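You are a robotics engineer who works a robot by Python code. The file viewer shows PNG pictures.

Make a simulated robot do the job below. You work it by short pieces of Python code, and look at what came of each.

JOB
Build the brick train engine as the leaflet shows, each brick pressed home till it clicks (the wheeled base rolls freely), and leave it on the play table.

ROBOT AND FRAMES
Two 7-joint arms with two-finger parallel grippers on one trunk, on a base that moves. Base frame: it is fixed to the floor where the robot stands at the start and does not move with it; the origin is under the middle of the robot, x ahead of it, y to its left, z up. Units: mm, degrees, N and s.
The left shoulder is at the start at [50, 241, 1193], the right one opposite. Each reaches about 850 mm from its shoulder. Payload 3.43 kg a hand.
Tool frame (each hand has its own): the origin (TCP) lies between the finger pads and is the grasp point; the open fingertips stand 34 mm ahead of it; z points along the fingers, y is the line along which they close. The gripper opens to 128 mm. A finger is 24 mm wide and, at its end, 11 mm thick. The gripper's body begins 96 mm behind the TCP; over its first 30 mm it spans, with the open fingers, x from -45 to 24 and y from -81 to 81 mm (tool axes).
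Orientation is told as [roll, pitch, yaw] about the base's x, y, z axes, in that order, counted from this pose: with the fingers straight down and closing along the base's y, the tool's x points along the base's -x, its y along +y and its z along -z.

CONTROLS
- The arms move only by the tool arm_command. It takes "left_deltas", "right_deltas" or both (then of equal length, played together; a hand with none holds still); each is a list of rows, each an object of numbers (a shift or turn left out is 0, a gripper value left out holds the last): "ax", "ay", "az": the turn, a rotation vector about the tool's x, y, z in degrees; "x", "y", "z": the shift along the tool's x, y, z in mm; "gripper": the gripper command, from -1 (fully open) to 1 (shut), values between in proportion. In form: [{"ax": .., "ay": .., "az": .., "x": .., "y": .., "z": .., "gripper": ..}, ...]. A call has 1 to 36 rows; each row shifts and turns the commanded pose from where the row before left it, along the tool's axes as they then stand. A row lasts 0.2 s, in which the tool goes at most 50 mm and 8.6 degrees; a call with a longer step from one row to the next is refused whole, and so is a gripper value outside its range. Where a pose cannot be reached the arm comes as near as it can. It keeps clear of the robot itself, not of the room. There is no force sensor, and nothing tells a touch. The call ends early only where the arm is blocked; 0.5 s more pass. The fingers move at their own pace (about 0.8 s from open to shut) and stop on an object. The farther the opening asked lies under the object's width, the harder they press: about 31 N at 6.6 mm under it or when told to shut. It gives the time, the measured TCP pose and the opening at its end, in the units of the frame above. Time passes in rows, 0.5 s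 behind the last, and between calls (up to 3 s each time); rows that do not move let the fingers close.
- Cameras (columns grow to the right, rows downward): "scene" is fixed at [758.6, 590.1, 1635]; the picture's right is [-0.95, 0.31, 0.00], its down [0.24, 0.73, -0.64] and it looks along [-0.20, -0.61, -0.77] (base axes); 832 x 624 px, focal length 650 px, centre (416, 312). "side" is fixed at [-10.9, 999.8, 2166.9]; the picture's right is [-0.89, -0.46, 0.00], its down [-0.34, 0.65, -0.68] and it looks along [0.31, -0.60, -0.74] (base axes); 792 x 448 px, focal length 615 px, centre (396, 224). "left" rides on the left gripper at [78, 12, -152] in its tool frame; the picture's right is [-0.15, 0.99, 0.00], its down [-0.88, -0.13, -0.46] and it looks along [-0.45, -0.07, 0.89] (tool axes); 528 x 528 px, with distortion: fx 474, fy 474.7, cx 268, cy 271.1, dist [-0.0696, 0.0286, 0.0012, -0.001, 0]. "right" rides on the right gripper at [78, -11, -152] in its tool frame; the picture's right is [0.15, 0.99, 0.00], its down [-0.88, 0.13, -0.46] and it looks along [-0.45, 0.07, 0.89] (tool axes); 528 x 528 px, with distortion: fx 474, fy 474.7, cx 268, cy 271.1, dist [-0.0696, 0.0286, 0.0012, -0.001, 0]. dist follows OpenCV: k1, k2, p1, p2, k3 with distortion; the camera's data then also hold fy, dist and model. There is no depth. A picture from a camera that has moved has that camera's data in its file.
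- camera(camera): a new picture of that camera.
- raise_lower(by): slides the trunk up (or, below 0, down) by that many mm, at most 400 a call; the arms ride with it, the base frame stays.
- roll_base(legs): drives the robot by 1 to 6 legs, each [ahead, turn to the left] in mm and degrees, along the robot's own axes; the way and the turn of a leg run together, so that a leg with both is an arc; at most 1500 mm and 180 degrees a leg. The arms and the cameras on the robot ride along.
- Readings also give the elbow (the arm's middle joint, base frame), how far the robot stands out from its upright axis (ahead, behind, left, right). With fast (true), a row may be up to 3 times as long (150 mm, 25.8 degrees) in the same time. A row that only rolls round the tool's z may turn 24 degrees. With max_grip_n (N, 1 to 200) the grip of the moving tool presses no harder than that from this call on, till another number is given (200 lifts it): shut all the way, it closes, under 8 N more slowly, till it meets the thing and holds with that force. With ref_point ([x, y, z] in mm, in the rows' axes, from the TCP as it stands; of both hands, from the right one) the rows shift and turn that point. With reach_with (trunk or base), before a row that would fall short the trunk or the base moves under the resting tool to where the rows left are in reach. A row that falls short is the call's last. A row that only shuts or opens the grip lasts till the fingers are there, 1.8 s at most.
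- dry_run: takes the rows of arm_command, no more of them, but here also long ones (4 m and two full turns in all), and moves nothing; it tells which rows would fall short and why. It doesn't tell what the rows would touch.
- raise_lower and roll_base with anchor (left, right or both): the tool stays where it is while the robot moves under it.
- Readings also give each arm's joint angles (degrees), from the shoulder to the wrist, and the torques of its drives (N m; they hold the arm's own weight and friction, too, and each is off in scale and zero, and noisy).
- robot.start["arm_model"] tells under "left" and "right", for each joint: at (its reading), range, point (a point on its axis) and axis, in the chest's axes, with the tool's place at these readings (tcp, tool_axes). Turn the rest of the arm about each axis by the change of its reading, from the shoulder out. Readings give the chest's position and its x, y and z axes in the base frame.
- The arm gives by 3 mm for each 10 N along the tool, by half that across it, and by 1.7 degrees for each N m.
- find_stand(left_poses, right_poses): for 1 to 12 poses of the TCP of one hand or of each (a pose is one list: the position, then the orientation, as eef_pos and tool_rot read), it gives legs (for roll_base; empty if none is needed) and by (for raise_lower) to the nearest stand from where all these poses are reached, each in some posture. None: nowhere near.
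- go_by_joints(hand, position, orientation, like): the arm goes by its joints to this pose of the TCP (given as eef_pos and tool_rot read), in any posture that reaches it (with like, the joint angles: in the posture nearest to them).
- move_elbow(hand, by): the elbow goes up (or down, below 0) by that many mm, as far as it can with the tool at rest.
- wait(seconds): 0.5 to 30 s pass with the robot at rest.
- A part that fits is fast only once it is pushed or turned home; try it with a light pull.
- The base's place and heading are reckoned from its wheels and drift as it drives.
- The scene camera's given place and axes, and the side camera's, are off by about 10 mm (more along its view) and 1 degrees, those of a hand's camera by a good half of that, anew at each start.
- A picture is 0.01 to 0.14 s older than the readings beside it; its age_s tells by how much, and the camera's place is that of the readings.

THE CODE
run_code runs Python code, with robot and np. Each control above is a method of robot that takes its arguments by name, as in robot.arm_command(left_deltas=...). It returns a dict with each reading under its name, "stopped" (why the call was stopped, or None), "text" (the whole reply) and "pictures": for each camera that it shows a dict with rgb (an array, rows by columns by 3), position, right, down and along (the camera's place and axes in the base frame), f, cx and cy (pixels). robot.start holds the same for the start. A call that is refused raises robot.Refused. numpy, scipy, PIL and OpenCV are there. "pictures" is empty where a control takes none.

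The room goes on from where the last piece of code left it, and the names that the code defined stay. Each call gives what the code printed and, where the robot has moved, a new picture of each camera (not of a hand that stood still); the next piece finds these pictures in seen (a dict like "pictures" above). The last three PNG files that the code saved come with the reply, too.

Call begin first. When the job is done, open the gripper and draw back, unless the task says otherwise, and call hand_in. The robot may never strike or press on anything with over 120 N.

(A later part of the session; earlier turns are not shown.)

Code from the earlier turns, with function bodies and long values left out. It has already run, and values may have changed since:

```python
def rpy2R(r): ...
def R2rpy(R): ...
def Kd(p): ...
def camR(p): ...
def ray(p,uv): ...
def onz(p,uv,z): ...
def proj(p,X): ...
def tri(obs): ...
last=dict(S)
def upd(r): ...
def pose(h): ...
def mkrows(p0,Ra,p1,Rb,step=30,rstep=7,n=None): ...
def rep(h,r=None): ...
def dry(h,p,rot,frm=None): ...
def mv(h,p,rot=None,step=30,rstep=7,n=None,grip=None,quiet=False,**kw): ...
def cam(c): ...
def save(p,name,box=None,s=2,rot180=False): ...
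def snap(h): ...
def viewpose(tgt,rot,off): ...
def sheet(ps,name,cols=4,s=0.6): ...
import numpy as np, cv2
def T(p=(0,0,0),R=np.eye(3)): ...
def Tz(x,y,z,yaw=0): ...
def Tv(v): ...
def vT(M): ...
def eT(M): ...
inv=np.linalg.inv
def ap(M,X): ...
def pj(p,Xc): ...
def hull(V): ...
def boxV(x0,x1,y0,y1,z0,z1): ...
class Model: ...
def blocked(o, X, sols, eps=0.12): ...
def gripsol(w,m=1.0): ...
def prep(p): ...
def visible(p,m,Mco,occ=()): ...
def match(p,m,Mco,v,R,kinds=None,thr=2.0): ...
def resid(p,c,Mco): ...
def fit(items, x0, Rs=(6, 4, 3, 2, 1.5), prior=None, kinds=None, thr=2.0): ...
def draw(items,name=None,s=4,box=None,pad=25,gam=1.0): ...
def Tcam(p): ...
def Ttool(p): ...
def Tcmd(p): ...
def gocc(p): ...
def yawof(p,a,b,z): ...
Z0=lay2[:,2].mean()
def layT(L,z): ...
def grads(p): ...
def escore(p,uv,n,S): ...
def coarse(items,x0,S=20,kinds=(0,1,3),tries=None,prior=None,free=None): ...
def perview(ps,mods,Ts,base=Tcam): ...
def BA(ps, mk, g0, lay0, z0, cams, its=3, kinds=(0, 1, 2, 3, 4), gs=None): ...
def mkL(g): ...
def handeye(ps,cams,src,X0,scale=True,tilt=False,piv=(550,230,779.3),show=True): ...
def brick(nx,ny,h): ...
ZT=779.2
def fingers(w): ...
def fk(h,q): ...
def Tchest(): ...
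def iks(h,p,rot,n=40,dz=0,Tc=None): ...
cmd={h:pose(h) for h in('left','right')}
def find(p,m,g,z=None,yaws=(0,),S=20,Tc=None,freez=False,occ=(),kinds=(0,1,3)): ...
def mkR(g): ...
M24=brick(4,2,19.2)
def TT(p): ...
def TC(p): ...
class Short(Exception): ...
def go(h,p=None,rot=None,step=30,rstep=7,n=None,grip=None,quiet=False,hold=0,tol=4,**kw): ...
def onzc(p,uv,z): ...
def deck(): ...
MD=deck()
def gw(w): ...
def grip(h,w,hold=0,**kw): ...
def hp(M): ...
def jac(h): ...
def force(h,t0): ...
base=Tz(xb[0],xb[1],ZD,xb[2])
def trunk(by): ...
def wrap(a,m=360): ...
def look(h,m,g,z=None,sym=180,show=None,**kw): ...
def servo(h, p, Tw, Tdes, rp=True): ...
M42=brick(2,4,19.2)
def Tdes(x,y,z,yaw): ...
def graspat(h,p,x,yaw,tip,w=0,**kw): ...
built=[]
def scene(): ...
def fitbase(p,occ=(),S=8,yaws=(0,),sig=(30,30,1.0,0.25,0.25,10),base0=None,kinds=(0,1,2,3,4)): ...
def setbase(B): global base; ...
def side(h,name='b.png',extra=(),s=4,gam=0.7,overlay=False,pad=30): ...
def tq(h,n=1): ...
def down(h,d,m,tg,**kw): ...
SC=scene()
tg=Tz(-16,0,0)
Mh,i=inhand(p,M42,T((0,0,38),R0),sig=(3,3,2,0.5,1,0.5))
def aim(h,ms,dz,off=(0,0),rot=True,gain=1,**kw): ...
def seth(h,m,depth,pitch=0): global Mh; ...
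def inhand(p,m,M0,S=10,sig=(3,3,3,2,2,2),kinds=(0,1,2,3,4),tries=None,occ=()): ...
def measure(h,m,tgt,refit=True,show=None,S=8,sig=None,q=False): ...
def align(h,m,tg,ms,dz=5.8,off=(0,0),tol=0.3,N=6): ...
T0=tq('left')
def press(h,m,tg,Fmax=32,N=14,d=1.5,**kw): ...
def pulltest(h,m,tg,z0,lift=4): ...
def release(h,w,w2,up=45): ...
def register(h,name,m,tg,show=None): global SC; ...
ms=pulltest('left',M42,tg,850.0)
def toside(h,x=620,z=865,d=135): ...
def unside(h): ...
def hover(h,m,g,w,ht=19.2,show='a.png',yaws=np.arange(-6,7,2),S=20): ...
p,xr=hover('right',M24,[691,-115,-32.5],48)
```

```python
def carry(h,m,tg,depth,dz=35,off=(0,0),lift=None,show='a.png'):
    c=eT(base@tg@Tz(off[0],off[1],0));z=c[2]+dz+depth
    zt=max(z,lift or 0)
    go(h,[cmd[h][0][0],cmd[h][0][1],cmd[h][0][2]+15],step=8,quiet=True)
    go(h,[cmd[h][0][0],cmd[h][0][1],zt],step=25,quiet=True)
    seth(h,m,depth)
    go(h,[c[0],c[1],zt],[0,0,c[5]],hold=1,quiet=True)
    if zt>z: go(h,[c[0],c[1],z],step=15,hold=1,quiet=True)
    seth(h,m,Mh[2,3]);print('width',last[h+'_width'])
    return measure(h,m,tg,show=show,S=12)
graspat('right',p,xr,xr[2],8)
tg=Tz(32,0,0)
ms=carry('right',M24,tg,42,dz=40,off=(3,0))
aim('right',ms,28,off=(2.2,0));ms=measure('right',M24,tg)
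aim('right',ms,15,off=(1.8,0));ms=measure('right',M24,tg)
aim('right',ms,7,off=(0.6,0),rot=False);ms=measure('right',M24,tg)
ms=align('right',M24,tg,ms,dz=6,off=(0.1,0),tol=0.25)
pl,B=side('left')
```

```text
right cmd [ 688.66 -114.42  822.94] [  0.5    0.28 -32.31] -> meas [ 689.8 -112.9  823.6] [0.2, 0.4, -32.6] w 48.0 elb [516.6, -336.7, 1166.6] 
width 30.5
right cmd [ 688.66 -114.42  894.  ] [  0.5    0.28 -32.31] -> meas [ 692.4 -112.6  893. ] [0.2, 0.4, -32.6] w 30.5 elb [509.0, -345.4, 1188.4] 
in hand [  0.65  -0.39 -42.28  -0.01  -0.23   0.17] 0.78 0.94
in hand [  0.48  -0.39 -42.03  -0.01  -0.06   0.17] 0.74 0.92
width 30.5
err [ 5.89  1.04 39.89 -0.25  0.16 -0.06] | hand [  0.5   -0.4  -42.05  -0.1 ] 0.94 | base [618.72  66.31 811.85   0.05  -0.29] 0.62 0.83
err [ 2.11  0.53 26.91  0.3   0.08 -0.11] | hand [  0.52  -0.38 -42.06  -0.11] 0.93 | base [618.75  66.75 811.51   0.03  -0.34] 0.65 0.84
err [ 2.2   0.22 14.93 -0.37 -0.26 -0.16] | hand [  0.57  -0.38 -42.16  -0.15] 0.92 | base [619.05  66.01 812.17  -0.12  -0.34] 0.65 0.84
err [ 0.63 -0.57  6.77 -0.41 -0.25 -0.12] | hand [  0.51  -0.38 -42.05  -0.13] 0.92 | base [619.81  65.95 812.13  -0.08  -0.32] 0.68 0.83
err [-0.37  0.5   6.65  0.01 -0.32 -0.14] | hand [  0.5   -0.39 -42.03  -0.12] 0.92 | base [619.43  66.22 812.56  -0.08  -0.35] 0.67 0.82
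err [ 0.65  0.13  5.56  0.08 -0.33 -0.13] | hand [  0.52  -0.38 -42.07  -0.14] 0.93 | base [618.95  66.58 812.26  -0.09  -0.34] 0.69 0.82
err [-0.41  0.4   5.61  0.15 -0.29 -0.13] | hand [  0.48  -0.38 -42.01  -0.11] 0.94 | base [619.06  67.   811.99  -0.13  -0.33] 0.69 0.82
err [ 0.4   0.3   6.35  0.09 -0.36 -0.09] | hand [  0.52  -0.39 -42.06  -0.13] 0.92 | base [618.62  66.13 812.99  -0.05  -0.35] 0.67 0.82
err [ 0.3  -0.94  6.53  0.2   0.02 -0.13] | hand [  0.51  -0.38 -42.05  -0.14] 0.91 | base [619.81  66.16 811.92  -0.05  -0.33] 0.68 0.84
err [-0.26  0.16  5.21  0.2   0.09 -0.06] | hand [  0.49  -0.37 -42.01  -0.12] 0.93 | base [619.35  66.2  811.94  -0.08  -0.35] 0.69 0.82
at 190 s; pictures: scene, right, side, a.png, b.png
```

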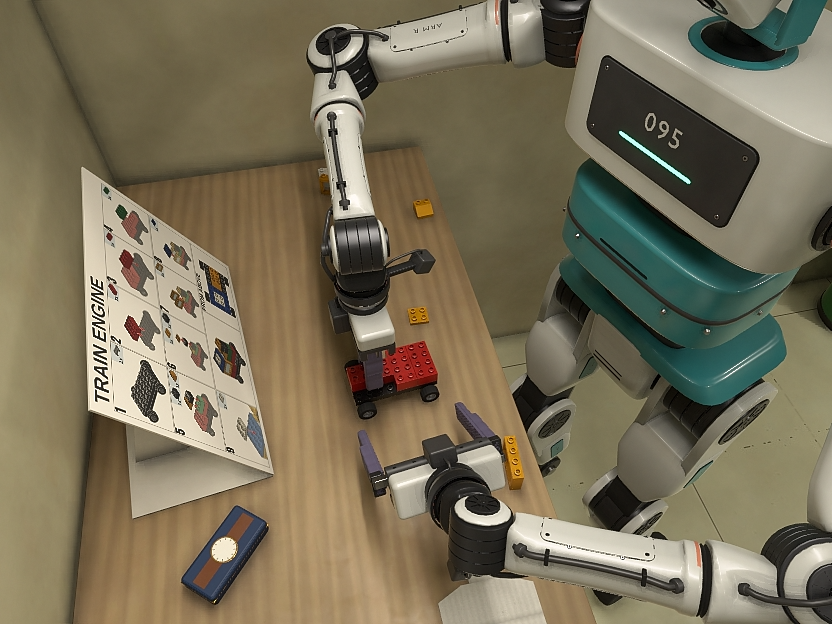

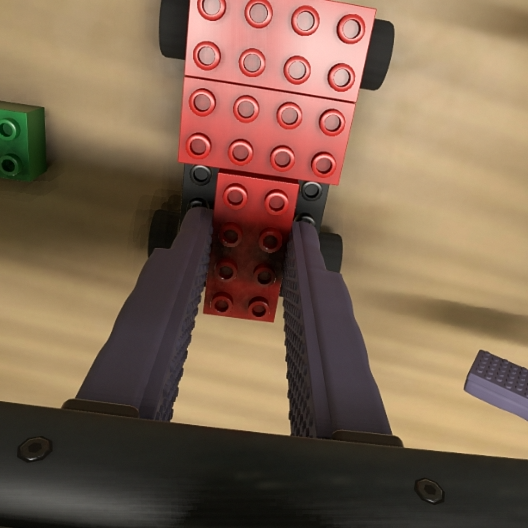

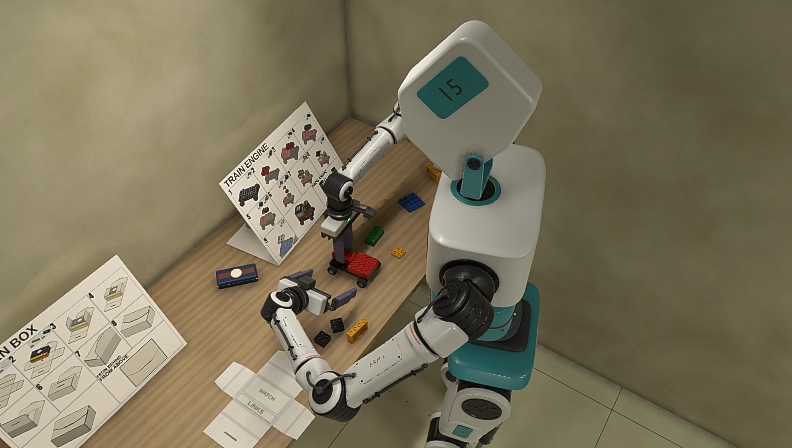

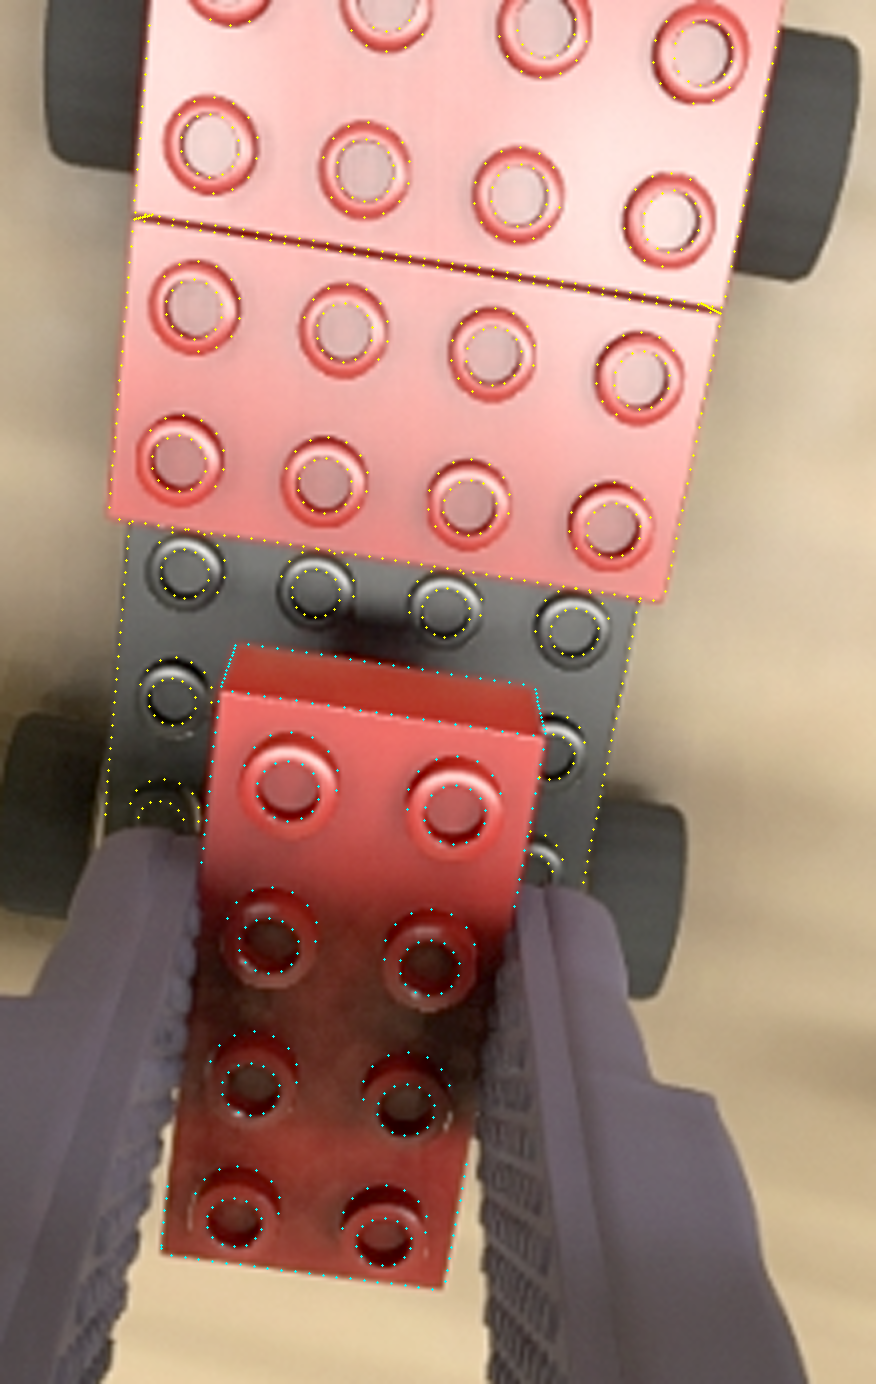

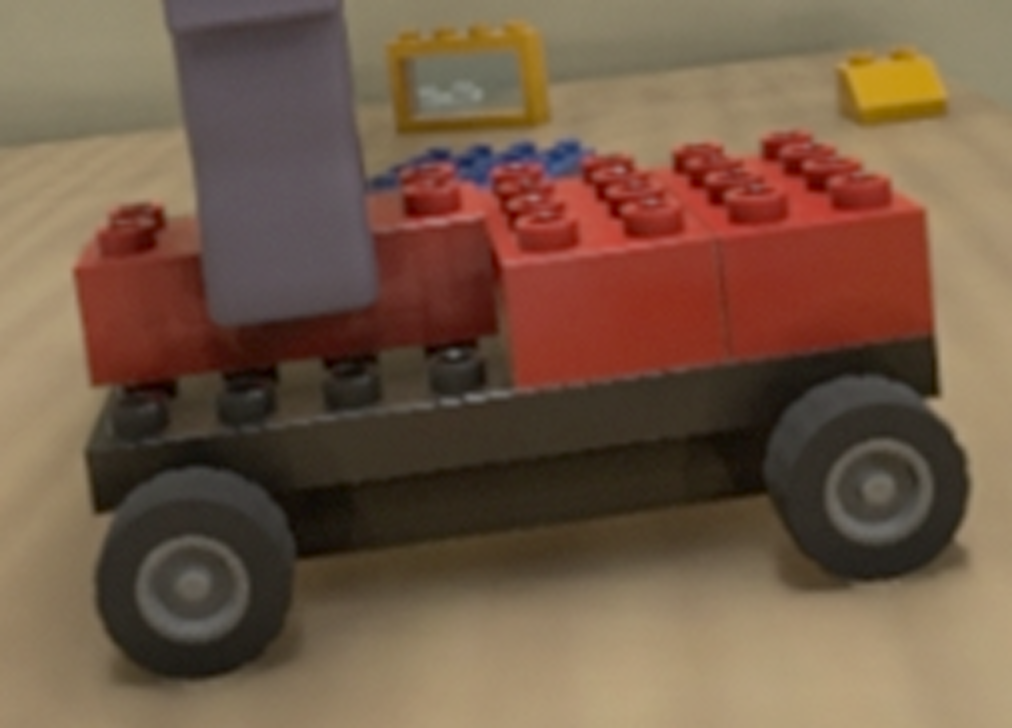

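```python
def seat(h,m,tg,ms,Fmax=32,Fjam=27,N=18,d=1.5,**kw):
    global T0,Z0
    T0=tq(h);Z0=cmd[h][0][2]-ms['E'][2,3]
    for k in range(N):
        ms=down(h,d,m,tg,**kw)
        e=eT(ms['E'])
        if ms['F'][2]>Fmax or (ms['F'][2]>Fjam and e[2]>2.5) or max(abs(e[:2]))>2.0 or max(abs(e[3:5]))>3 or Z0-cmd[h][0][2]>18: break
    return ms
ms=seat('right',M24,tg,ms)
if ms['E'][2,3]<1: ms=pulltest('right',M24,tg,Z0)
pl,B=side('left')
```

```text
cmd z 859.7 F [ 0.42 -0.92  0.57] err [-0.44 -0.01  4.35  0.23  0.17 -0.04] | hand [  0.47  -0.38 -41.98  -0.11] 0.94 | base [620.03  65.97 812.64  -0.15  -0.4 ] 0.69 0.82
cmd z 858.2 F [ 0.83 -0.64  1.95] err [-0.44  0.01  4.14  0.2   0.14 -0.  ] | hand [  0.46  -0.38 -41.97  -0.1 ] 0.94 | base [620.06  65.98 812.7   -0.12  -0.38] 0.69 0.82
cmd z 856.7 F [ 0.21 -2.13  7.07] err [-0.44  0.04  3.97  0.22  0.08  0.01] | hand [  0.46  -0.38 -41.95  -0.09] 0.93 | base [620.23  66.01 812.67  -0.13  -0.39] 0.70 0.82
cmd z 855.2 F [ 1.1  -2.25  8.01] err [-0.44  0.04  3.85  0.15  0.02 -0.02] | hand [  0.46  -0.38 -41.95  -0.1 ] 0.94 | base [619.38  65.59 812.4   -0.12  -0.45] 0.68 0.82
cmd z 853.7 F [ 1.   -4.33 14.89] err [-0.45  0.02  3.69  0.15 -0.03 -0.03] | hand [  0.46  -0.38 -41.96  -0.1 ] 0.94 | base [619.78  66.05 812.36  -0.1   -0.43] 0.70 0.82
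cmd z 852.2 F [ 0.92 -4.53 15.84] err [-0.44  0.02  3.58  0.1  -0.09 -0.02] | hand [  0.46  -0.39 -41.96  -0.09] 0.95 | base [620.44  66.11 811.97  -0.04  -0.4 ] 0.70 0.82
cmd z 850.7 F [ 0.22 -5.08 18.69] err [-0.45  0.04  3.4   0.09 -0.08 -0.02] | hand [  0.46  -0.39 -41.96  -0.09] 0.94 | base [620.54  66.12 812.02  -0.06  -0.45] 0.69 0.82
cmd z 849.2 F [ 1.19 -5.89 20.39] err [-0.42  0.02  3.01 -0.   -0.31 -0.04] | hand [  0.48  -0.39 -42.    -0.09] 0.95 | base [621.09  66.29 811.97  -0.1   -0.39] 0.70 0.83
cmd z 847.7 F [ 0.25 -5.08 17.97] err [-0.29  0.02  0.87  0.03 -0.15 -0.01] | hand [  0.61  -0.38 -42.2   -0.07] 0.92 | base [621.55  66.66 811.61  -0.05  -0.38] 0.69 0.84
cmd z 846.2 F [ 0.18 -6.34 22.62] err [-0.3   0.04  0.87  0.08 -0.12 -0.  ] | hand [  0.59  -0.39 -42.18  -0.06] 0.93 | base [621.19  66.66 811.63  -0.06  -0.38] 0.70 0.83
cmd z 844.7 F [ 0.17 -6.25 26.49] err [-0.28  0.02  0.79  0.08 -0.06 -0.01] | hand [  0.59  -0.39 -42.18  -0.06] 0.93 | base [621.26  66.49 811.58  -0.08  -0.37] 0.69 0.83
cmd z 843.2 F [ 0.08 -7.77 29.08] err [-0.32  0.02  0.73  0.15  0.1  -0.01] | hand [  0.58  -0.39 -42.14  -0.05] 0.91 | base [621.16  66.56 811.61  -0.04  -0.37] 0.69 0.82
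cmd z 841.7 F [-0.3  -8.51 31.05] err [-0.17  0.01  0.38  0.1   0.12 -0.03] | hand [  0.67  -0.39 -42.28   0.01] 0.93 | base [621.29  66.58 811.58  -0.06  -0.35] 0.69 0.82
cmd z 840.2 F [ 0.3  -8.52 32.77] err [-0.13  0.01  0.34  0.07  0.04 -0.03] | hand [  0.67  -0.39 -42.29   0.04] 0.93 | base [621.53  66.31 812.45  -0.05  -0.32] 0.69 0.83
cmd z 856.0 F [ 0.16 -2.01  3.11] err [-0.11  0.01  0.26  0.07  0.07 -0.02] | hand [  0.71  -0.37 -42.35   0.03] 0.95 | base [619.92  66.46 811.88  -0.05  -0.44] 0.67 0.83
cmd z 860.0 F [ 0.24  0.04 -2.22] err [-0.36  0.    0.63  0.13  0.03 -0.01] | hand [  0.48  -0.39 -42.03  -0.06] 0.00 | base [619.57  65.88 816.39   0.02  -0.46] 0.58 0.81
model shift against the hand while lifting 4 mm: [ 0.03 -0.02 -0.04 -0.06 -0.06 -0.02]
cmd z 855.7 F [ 1.07 -0.58  0.64] err [-0.34 -0.02  0.59  0.09  0.   -0.02] | hand [  0.48  -0.39 -42.03  -0.06] 0.00 | base [618.93  66.53 811.88  -0.03  -0.37] 0.69 0.84
at 202 s; pictures: scene, right, side, b.png
```

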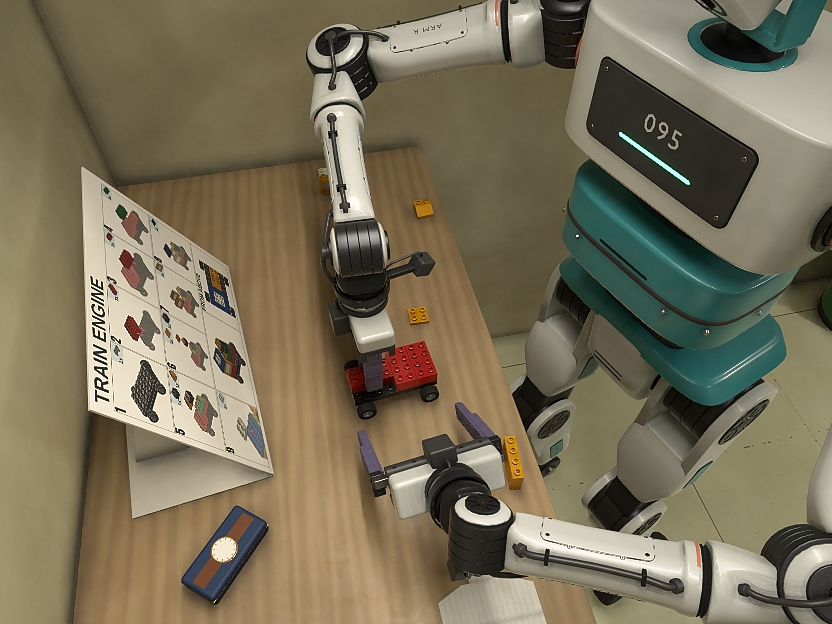

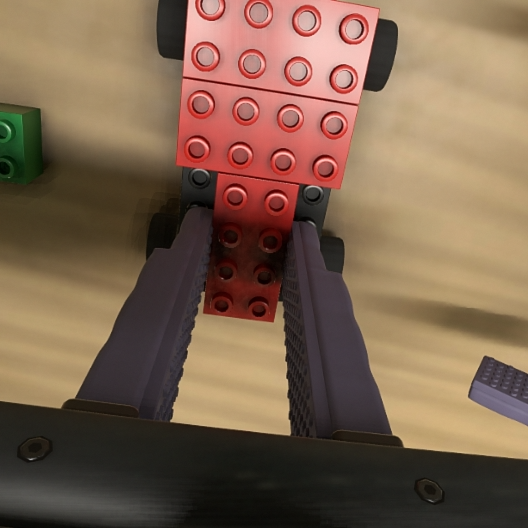

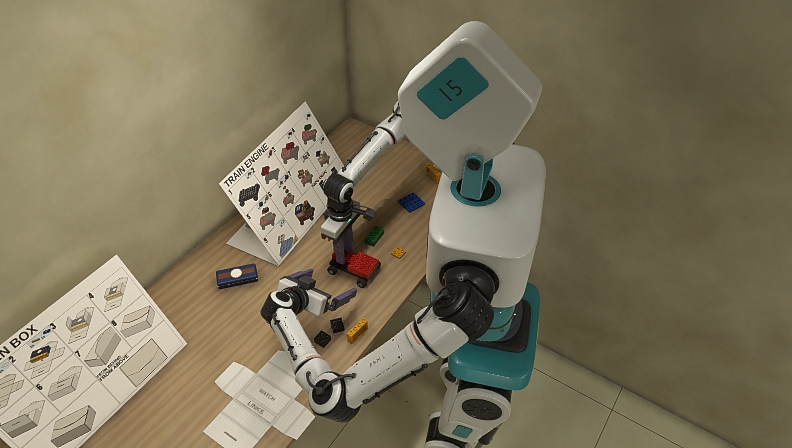

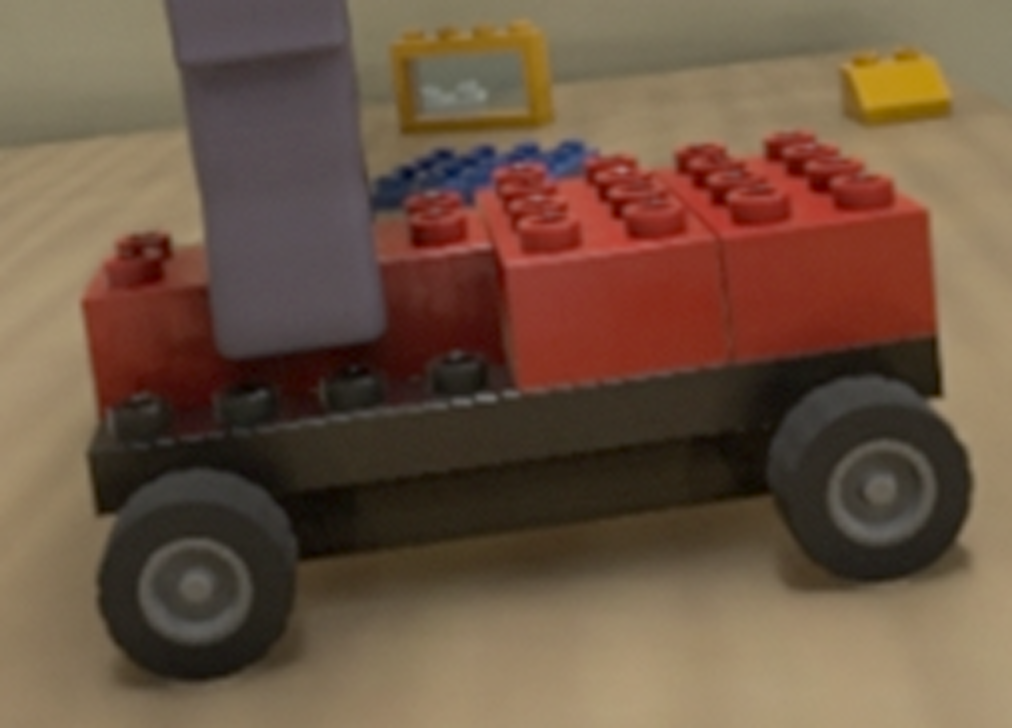

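```python
ms=down('right',13,M24,tg)
for k in range(6):
    ms=down('right',1.5,M24,tg)
    if ms['F'][2]>42: break
ms=down('right',cmd['right'][0][2]-Z0+0.3,M24,tg)
release('right',32,46)
register('right','red3',M24,tg)
pl,B=side('left')
go('right',[630,-40,900],[0,0,45],quiet=True)
p,xr=hover('right',M24,[630,-69,89],48)
```

```text
cmd z 842.7 F [ 0.09 -8.   29.59] err [-0.12  0.02  0.29  0.09  0.06 -0.01] | hand [  0.68  -0.4  -42.3    0.05] 0.93 | base [622.44  65.92 812.56  -0.09  -0.36] 0.64 0.83
cmd z 841.2 F [ 0.15 -9.32 34.17] err [-0.1   0.01  0.3   0.08  0.03 -0.02] | hand [  0.71  -0.4  -42.34   0.05] 0.94 | base [622.04  65.98 812.5   -0.07  -0.36] 0.69 0.83
cmd z 839.7 F [ 0.57 -7.55 37.13] err [ 0.    0.02  0.12  0.07 -0.09 -0.04] | hand [  0.76  -0.39 -42.41   0.07] 0.95 | base [622.56  66.07 812.77  -0.05  -0.32] 0.68 0.84
cmd z 838.2 F [ 0.48 -8.84 39.54] err [ 0.05  0.01  0.15  0.07 -0.19 -0.04] | hand [  0.78  -0.4  -42.43   0.12] 0.94 | base [622.45  66.37 812.71  -0.1   -0.32] 0.68 0.84
cmd z 836.7 F [ 1.08 -9.21 43.32] err [ 0.2   0.02 -0.1   0.06 -0.36 -0.05] | hand [  0.87  -0.41 -42.51   0.18] 0.94 | base [623.71  66.61 811.89  -0.07  -0.36] 0.69 0.83
cmd z 855.7 F [ 0.19 -0.12 -0.28] err [ 0.05  0.04 -0.22  0.16  0.   -0.  ] | hand [  0.86  -0.38 -42.48   0.19] 0.93 | base [618.56  67.2  812.78   0.31  -0.45] 0.32 0.82
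37.6 45.6
base [618.79  67.61 812.49   0.06  -0.04  -0.37] 0.56 0.85 | last part off by [-0.58 -0.06  1.11 -0.05  0.67 -0.04] 0.91
seen [629.34 -69.77  89.22 779.28] score 0.69 inl 0.82
seen [629.75 -68.3   89.29 778.95] score 0.66 inl 0.81
at 217 s; pictures: scene, right, side, b.png, a.png
```

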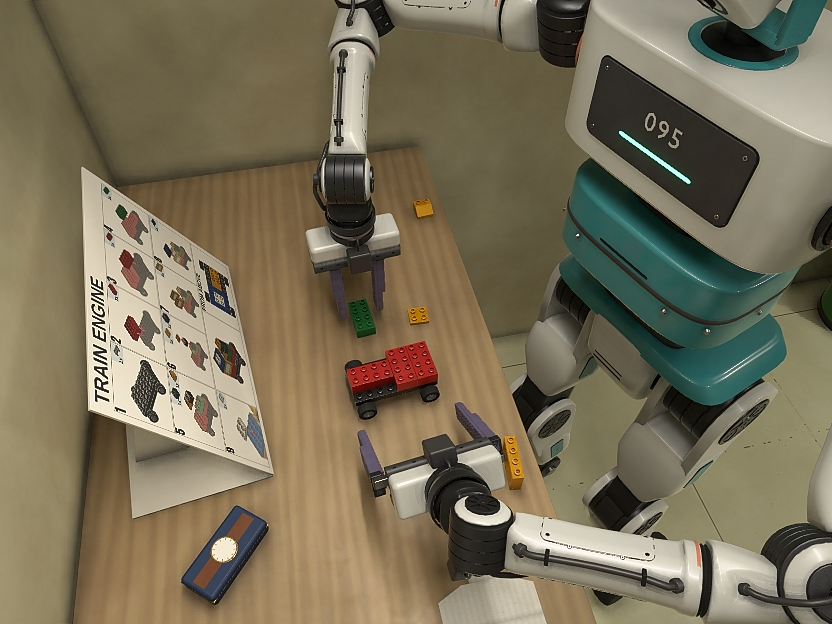

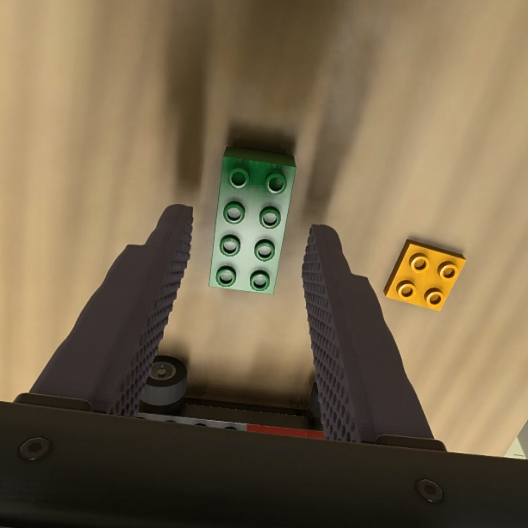

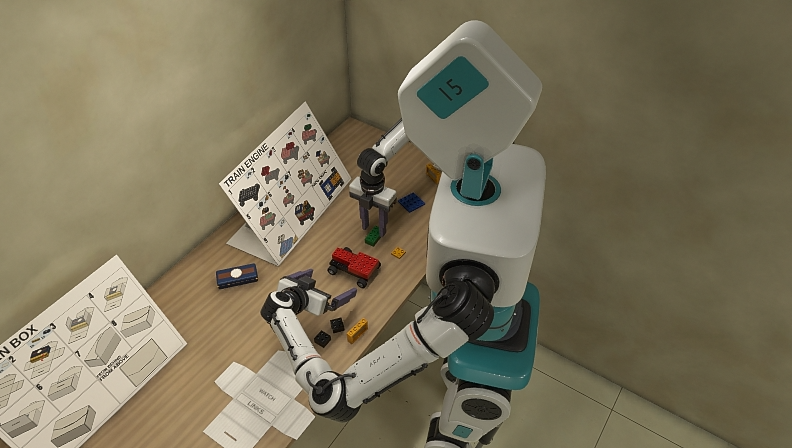

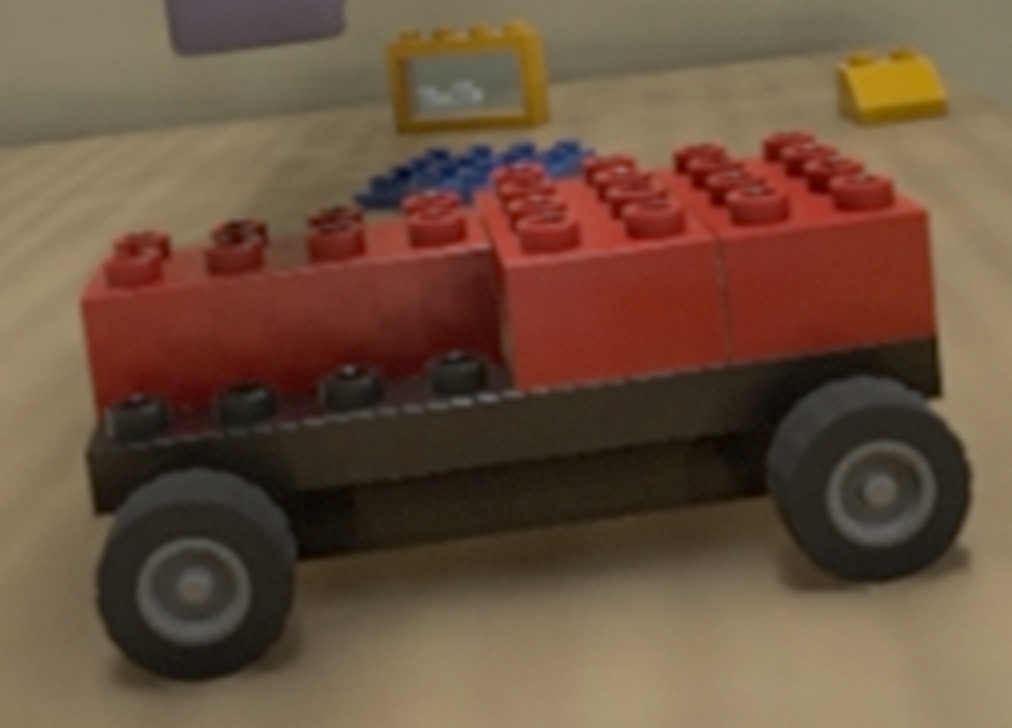

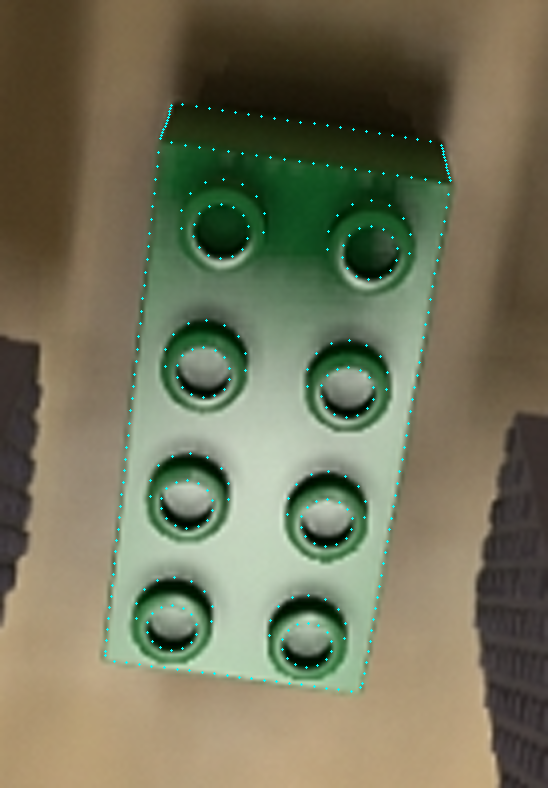

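```python
graspat('right',p,xr,xr[2],5)
tg=Tz(32,0,19.2)
ms=carry('right',M24,tg,39,dz=25)
aim('right',ms,12);ms=measure('right',M24,tg)
ms=align('right',M24,tg,ms,dz=5.8,off=(-0.1,0),tol=0.3)
pl,B=side('left')
```

```text
right cmd [627.89 -72.06 819.27] [-0.31 -0.38 89.47] -> meas [629.3 -69.7 819. ] [-0.2, 0.2, 89.4] w 48.5 elb [527.2, -328.9, 1172.3] 
width 30.6
in hand [  0.03  -0.45 -38.49   0.    -0.1   -0.12] 0.66 0.93
in hand [ -0.21  -0.45 -38.13  -0.     0.01  -0.11] 0.76 0.95
width 30.5
err [ 3.31  1.39 23.85 -0.07  0.37 -0.56] | hand [ -0.22  -0.46 -38.11   0.02] 0.96 | base [618.35  66.9  811.23  -0.08  -0.37] 0.65 0.85
err [-0.85 -0.17 12.99 -0.23 -0.12 -0.07] | hand [ -0.24  -0.44 -38.08   0.05] 0.96 | base [618.95  67.2  812.29  -0.07  -0.39] 0.65 0.84
err [-0.88  0.99  5.87 -0.19 -0.08  0.01] | hand [ -0.21  -0.45 -38.14   0.03] 0.95 | base [618.73  67.19 812.28  -0.07  -0.36] 0.66 0.83
err [ 0.21  0.5   5.9  -0.22 -0.17 -0.04] | hand [ -0.19  -0.45 -38.16   0.01] 0.95 | base [618.38  66.6  812.21   0.    -0.33] 0.65 0.83
err [-0.1  -0.52  4.83 -0.2  -0.06 -0.05] | hand [ -0.29  -0.44 -38.03   0.09] 0.90 | base [619.14  66.97 811.89  -0.07  -0.35] 0.66 0.82
err [-0.01  0.44  6.08 -0.23 -0.25 -0.04] | hand [ -0.17  -0.44 -38.21  -0.01] 0.96 | base [619.14  66.64 812.02   0.01  -0.27] 0.65 0.84
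err [ 0.69 -0.23  6.12 -0.25 -0.16 -0.04] | hand [ -0.13  -0.44 -38.27  -0.04] 0.96 | base [619.66  67.17 812.19  -0.02  -0.34] 0.66 0.83
err [ 0.52 -0.22  6.11 -0.3  -0.18 -0.06] | hand [ -0.16  -0.44 -38.22  -0.01] 0.95 | base [619.67  67.14 812.17   0.02  -0.31] 0.66 0.82
at 229 s; pictures: scene, right, side, a.png, b.png
```

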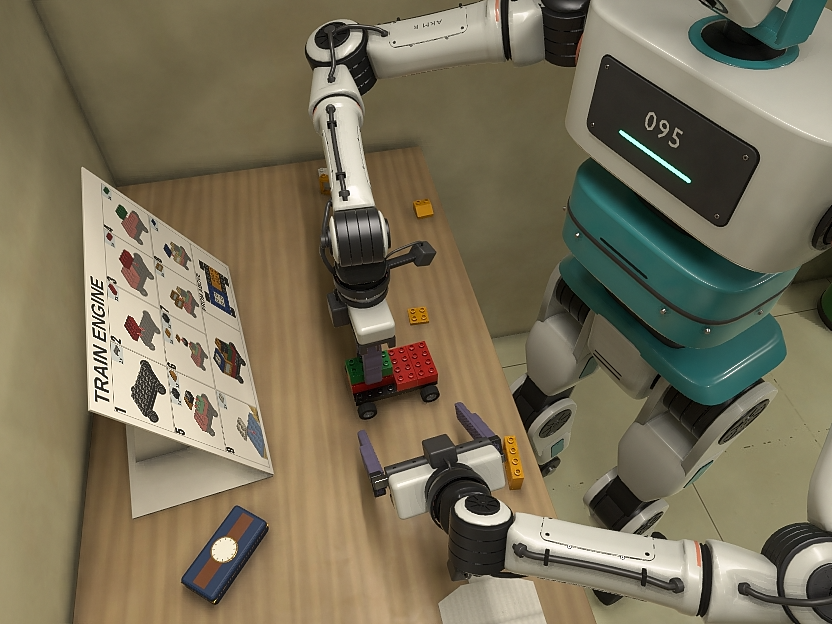

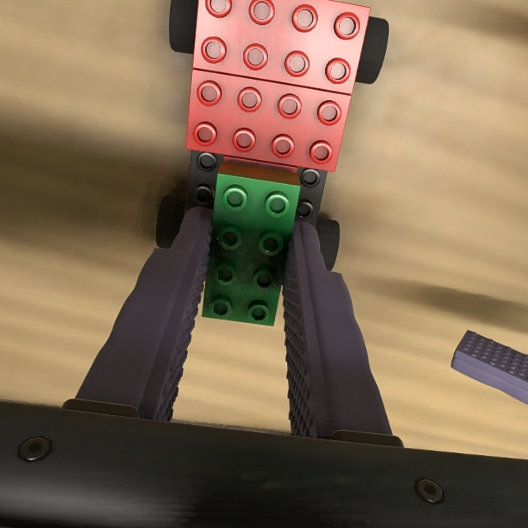

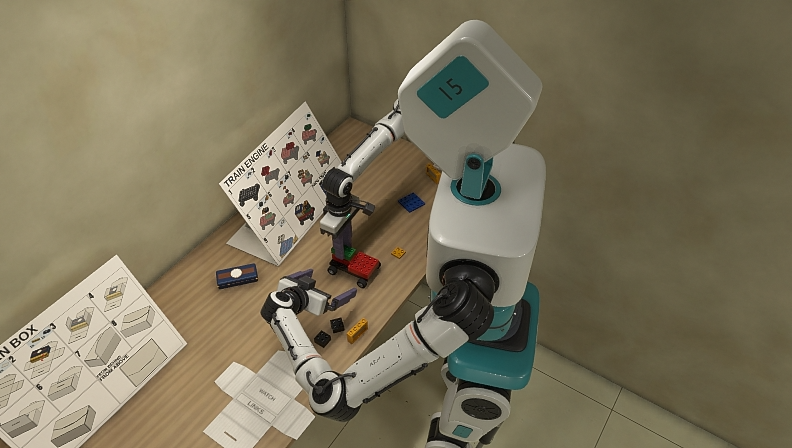

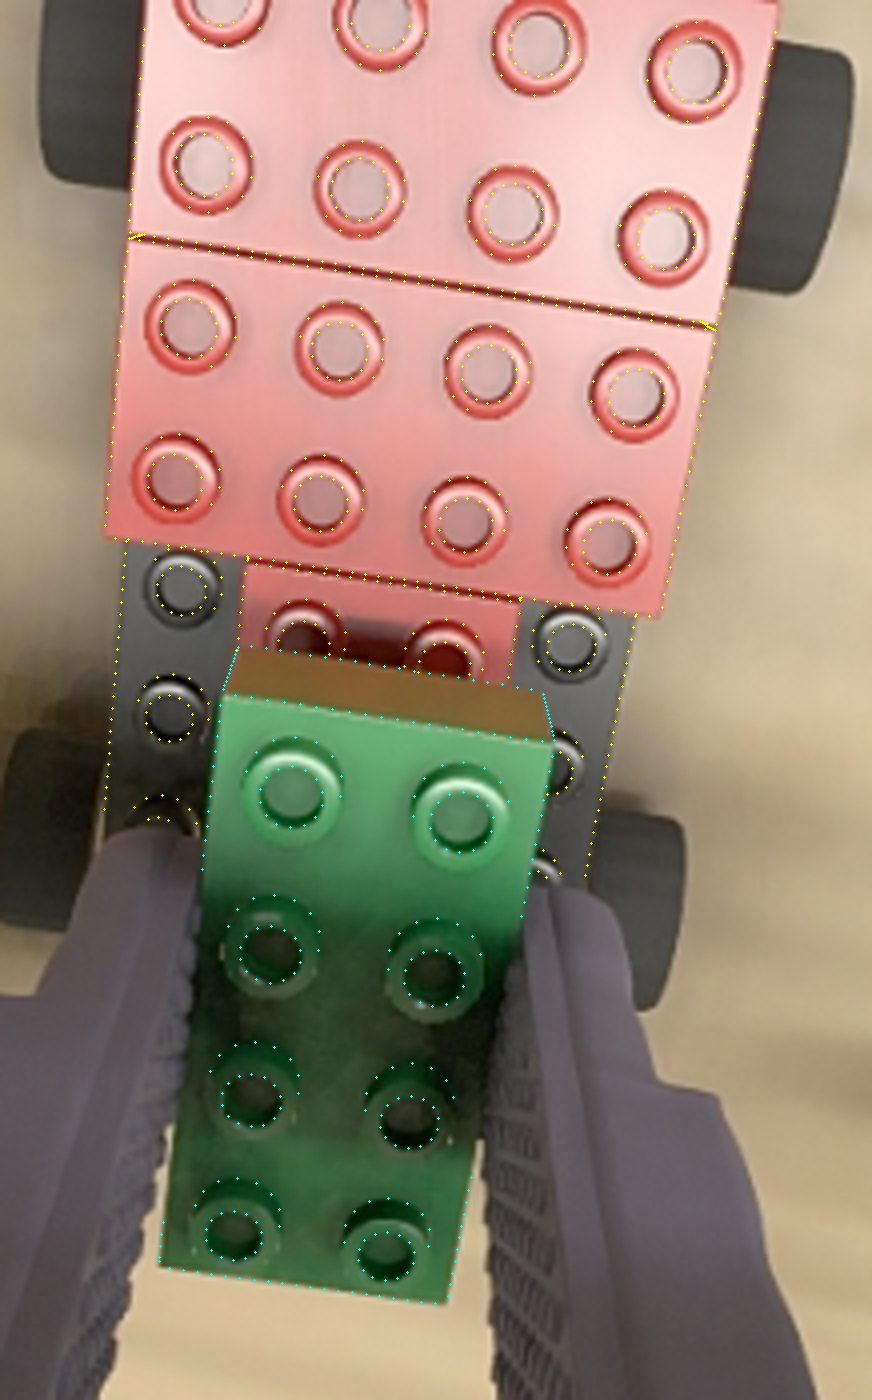

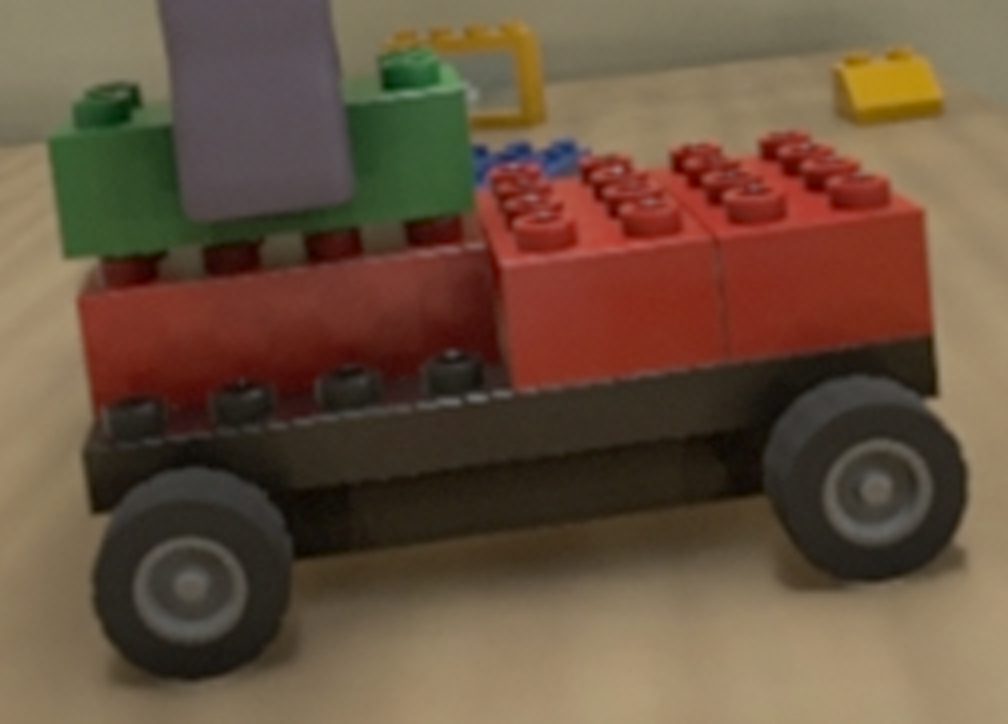

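```python
def fine(h,m,tg,ms,off=(0,0),tol=(0.4,0.35),dz=5.4,N=8,g=0.5):
    for k in range(N):
        e=eT(ms['E'])
        if abs(e[0]-off[0])<tol[0] and abs(e[1]-off[1])<tol[1] and e[2]<dz+0.7: break
        assert ms['ok']
        d=ms['B'][:3,:3]@np.array([(off[0]-e[0])*g,(off[1]-e[1])*g,(dz-e[2])*0.6])
        go(h,cmd[h][0]+d,None,step=6,hold=1,quiet=True,tol=6);ms=measure(h,m,tg)
    return ms
ms=fine('right',M24,tg,ms,off=(-0.2,0))
ms=seat('right',M24,tg,ms,Fmax=38,N=16)
if ms['E'][2,3]<1: ms=pulltest('right',M24,tg,Z0)
pl,B=side('left')
```

```text
err [-0.76 -0.56  5.17 -0.19 -0.15 -0.01] | hand [ -0.13  -0.43 -38.28  -0.03] 0.96 | base [619.22  66.99 811.93  -0.09  -0.34] 0.67 0.81
err [-0.72 -0.26  5.7  -0.29 -0.05 -0.05] | hand [ -0.33  -0.44 -37.98   0.13] 0.94 | base [619.19  66.95 811.93  -0.04  -0.33] 0.66 0.83
err [-0.72 -0.24  5.73 -0.28 -0.06 -0.05] | hand [ -0.33  -0.44 -37.99   0.12] 0.93 | base [619.19  66.93 811.9   -0.03  -0.32] 0.66 0.83
err [ 0.66  0.51  5.63 -0.24 -0.09 -0.  ] | hand [ -0.22  -0.44 -38.13   0.04] 0.95 | base [618.28  66.29 813.41  -0.02  -0.34] 0.64 0.83
err [ 0.63  0.52  5.65 -0.26 -0.15 -0.03] | hand [ -0.17  -0.43 -38.21   0.01] 0.95 | base [618.26  66.37 813.45  -0.01  -0.31] 0.64 0.84
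err [-0.44 -0.16  4.74 -0.18 -0.06 -0.06] | hand [ -0.33  -0.44 -38.     0.12] 0.95 | base [618.04  67.76 811.86  -0.06  -0.27] 0.67 0.83
cmd z 873.5 F [-0.51 -1.75  3.79] err [-0.39 -0.14  4.15 -0.15 -0.03 -0.06] | hand [ -0.29  -0.44 -38.05   0.09] 0.95 | base [618.23  67.75 811.9   -0.11  -0.33] 0.66 0.82
cmd z 872.0 F [ 0.1  -1.25  4.51] err [-0.34 -0.13  3.9  -0.15 -0.06 -0.05] | hand [ -0.24  -0.44 -38.11   0.05] 0.96 | base [619.93  67.31 811.96  -0.1   -0.38] 0.66 0.83
cmd z 870.5 F [ 0.26 -1.53  6.71] err [-0.34 -0.15  3.85 -0.16 -0.14 -0.08] | hand [ -0.23  -0.43 -38.13   0.05] 0.96 | base [620.39  67.32 811.87  -0.09  -0.36] 0.66 0.84
cmd z 869.0 F [ 0.04 -3.66 11.75] err [-0.29 -0.11  3.58 -0.31 -0.23 -0.07] | hand [ -0.19  -0.43 -38.19   0.02] 0.96 | base [619.22  66.9  812.37  -0.08  -0.35] 0.66 0.84
cmd z 867.5 F [ 0.42 -1.88 13.81] err [-0.31 -0.13  3.56 -0.19 -0.31 -0.06] | hand [ -0.19  -0.43 -38.18   0.02] 0.96 | base [620.3   66.46 812.29  -0.03  -0.3 ] 0.66 0.84
cmd z 866.0 F [ 0.24 -3.42 15.01] err [-0.26 -0.11  3.35 -0.36 -0.44 -0.09] | hand [ -0.15  -0.43 -38.25  -0.01] 0.96 | base [619.27  66.22 811.43  -0.02  -0.37] 0.65 0.84
cmd z 864.5 F [ 0.41 -2.92 19.13] err [-0.2  -0.11  2.9  -0.23 -0.63 -0.07] | hand [ -0.1   -0.43 -38.32  -0.05] 0.96 | base [619.88  66.76 811.51  -0.06  -0.37] 0.67 0.84
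cmd z 863.0 F [-0.01 -2.44 18.02] err [-0.41 -0.14  1.18 -0.2  -0.45 -0.05] | hand [ -0.32  -0.44 -38.01   0.11] 0.89 | base [620.88  67.23 811.57  -0.02  -0.26] 0.66 0.82
cmd z 861.5 F [ 0.41 -3.92 20.51] err [-0.41 -0.14  1.15 -0.16 -0.39 -0.05] | hand [ -0.31  -0.44 -38.01   0.11] 0.88 | base [621.15  67.26 811.58  -0.08  -0.26] 0.67 0.81
cmd z 860.0 F [-0.26 -5.81 25.07] err [-0.41 -0.13  1.11 -0.2  -0.31 -0.06] | hand [ -0.3   -0.44 -38.04   0.1 ] 0.88 | base [621.61  66.47 812.48  -0.08  -0.23] 0.67 0.81
cmd z 858.5 F [-0.61 -6.78 31.02] err [-0.42 -0.14  1.08 -0.12 -0.21 -0.07] | hand [ -0.31  -0.44 -38.02   0.11] 0.89 | base [620.24  66.5  812.45  -0.06  -0.28] 0.64 0.80
cmd z 857.0 F [-0.42 -6.26 31.77] err [-0.41 -0.15  0.98 -0.11 -0.06 -0.08] | hand [ -0.3   -0.44 -38.05   0.1 ] 0.88 | base [620.07  67.1  812.38  -0.04  -0.28] 0.67 0.81
cmd z 855.5 F [-1.1  -6.3  34.15] err [-0.43 -0.14  0.94 -0.07  0.03 -0.07] | hand [ -0.3   -0.45 -38.03   0.11] 0.90 | base [619.88  66.67 812.07  -0.02  -0.3 ] 0.67 0.81
cmd z 854.0 F [-0.58 -7.31 36.21] err [-0.41 -0.12  0.86 -0.09  0.05 -0.07] | hand [ -0.28  -0.45 -38.06   0.12] 0.89 | base [619.52  66.68 812.08   0.    -0.29] 0.66 0.80
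cmd z 852.5 F [-0.67 -8.55 40.73] err [-0.37 -0.12  0.75 -0.1   0.03 -0.08] | hand [ -0.26  -0.45 -38.08   0.15] 0.89 | base [619.51  66.75 812.06  -0.04  -0.28] 0.68 0.80
cmd z 870.2 F [ 0.33 -0.43 -0.46] err [-0.36 -0.14  0.85 -0.14 -0.02 -0.08] | hand [ -0.25  -0.45 -38.1    0.16] 0.90 | base [618.22  66.62 812.21  -0.03  -0.35] 0.65 0.81
cmd z 874.2 F [ 0.18  0.56 -2.62] err [-0.33 -0.12  0.99 -0.19 -0.22 -0.07] | hand [ -0.21  -0.45 -38.13   0.01] 0.00 | base [618.6   66.53 815.51  -0.07  -0.2 ] 0.63 0.80
model shift against the hand while lifting 4 mm: [ 0.02 -0.02 -0.17  0.04  0.05 -0.01]
cmd z 869.9 F [-0.46 -1.62  2.57] err [-0.31 -0.14  0.81 -0.17 -0.13 -0.09] | hand [ -0.21  -0.45 -38.13   0.01] 0.00 | base [617.97  67.19 812.31  -0.03  -0.06] 0.67 0.82
at 245 s; pictures: scene, right, side, b.png
```

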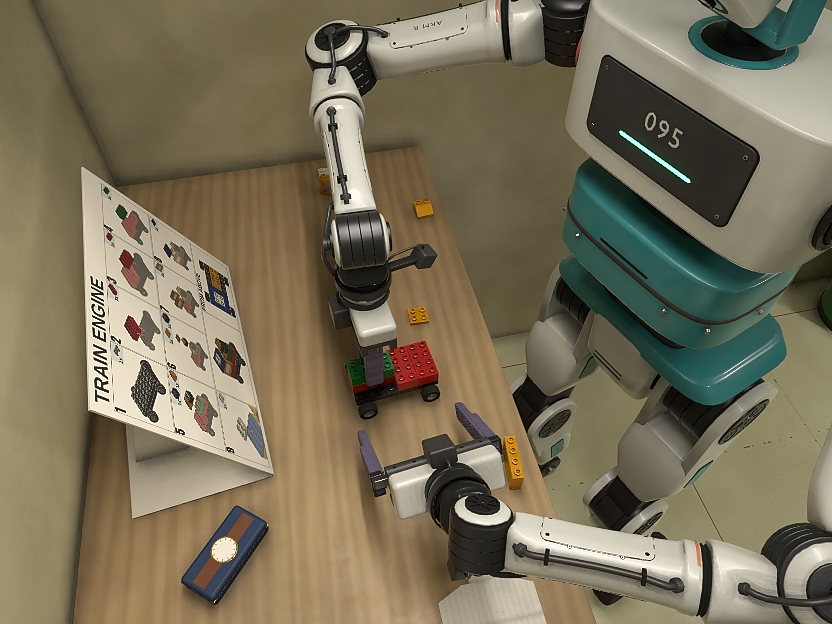

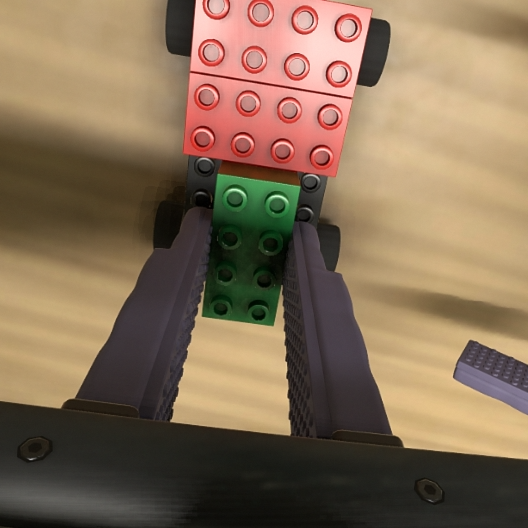

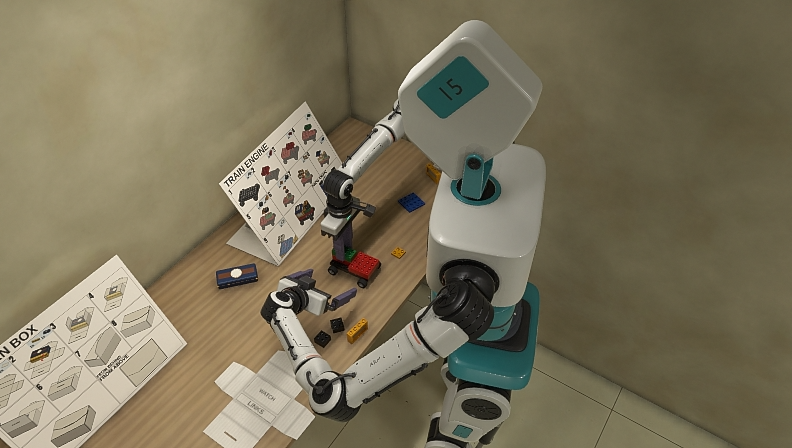

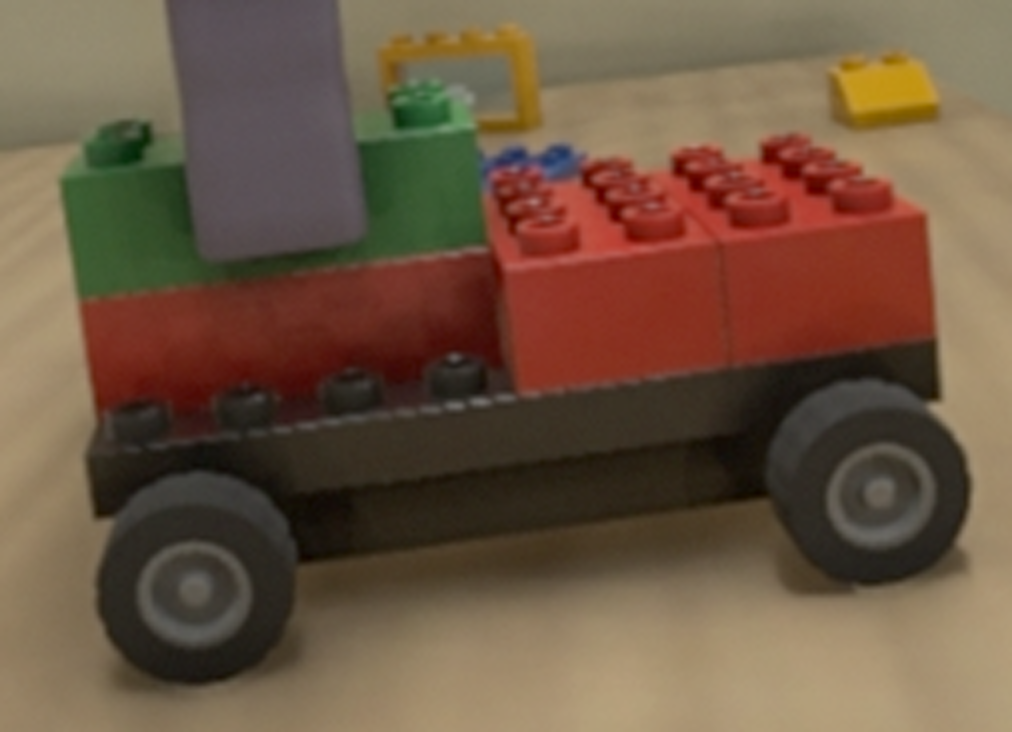

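```python
def seams(h,p=None):
    p=p or snap(h);B,i=fitbase(p,S=8,sig=(3,3,1.5,0.3,0.3,1));Ci=inv(TC(p));out=[]
    parts=[('deck',MD,np.eye(4))]+built
    for k,(n,m,M) in enumerate(parts):
        oc=[gocc(p),([b.sol[0]@inv(Mb) for j,(nn,b,Mb) in enumerate(parts) if j!=k],Ci@B)]
        mm=Model();mm.merge(m,np.eye(4));keep=mm.k!=1
        if k<len(parts):
            Xd=ap(M,mm.X)
            for j,(nn,b,Mb) in enumerate(parts):
                if j!=k: H=b.sol[0]@inv(Mb);keep&=~(((Xd+[0,0,0.45])@H[:,:3].T+H[:,3]).max(1)<-0.3)
        mm.X,mm.t,mm.k=mm.X[keep],mm.t[keep],mm.k[keep]
        try:
            x,j=fit([(p,mm,lambda x:Ci@B@M@Tv([x[0],0,x[1],0,x[2],0]),oc)],np.zeros(3),Rs=(2.5,2,1.5),prior=lambda x:x*0.3)
            out.append('%s dx %.2f dz %.2f pitch %.2f (%.2f)'%(n,*x,j['inl']))
        except Exception as e: out.append(n+' -')
    print('base',eT(B),'%.2f'%i['inl']);print('\n'.join(out))
release('right',32,46)
register('right','green',M24,tg)
pl,B=side('left');seams('left',pl)
go('right',[600,-150,930],[0,0,-30],quiet=True)
dry('right',[450,-315,875],[0,0,-90],frm=cmd['right'])
```

```text
37.4 45.4
base [618.87  66.26 812.93  -0.01  -0.16  -0.13] 0.66 0.83 | last part off by [-0.89 -0.08  1.61 -0.17  0.93 -0.09] 0.88
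base [619.04  65.86 811.93  -0.61   0.04  -0.68] 0.54
deck dx 0.16 dz -0.06 pitch 0.34 (0.72)
red1 dx 0.08 dz 0.16 pitch 1.03 (0.58)
red2 dx -0.15 dz -0.09 pitch 0.13 (0.52)
red3 dx 0.13 dz 0.18 pitch -1.33 (0.74)
green dx 0.17 dz 0.20 pitch -0.99 (0.47)
every row is in reach
at 251 s; pictures: scene, right, side, b.png
```

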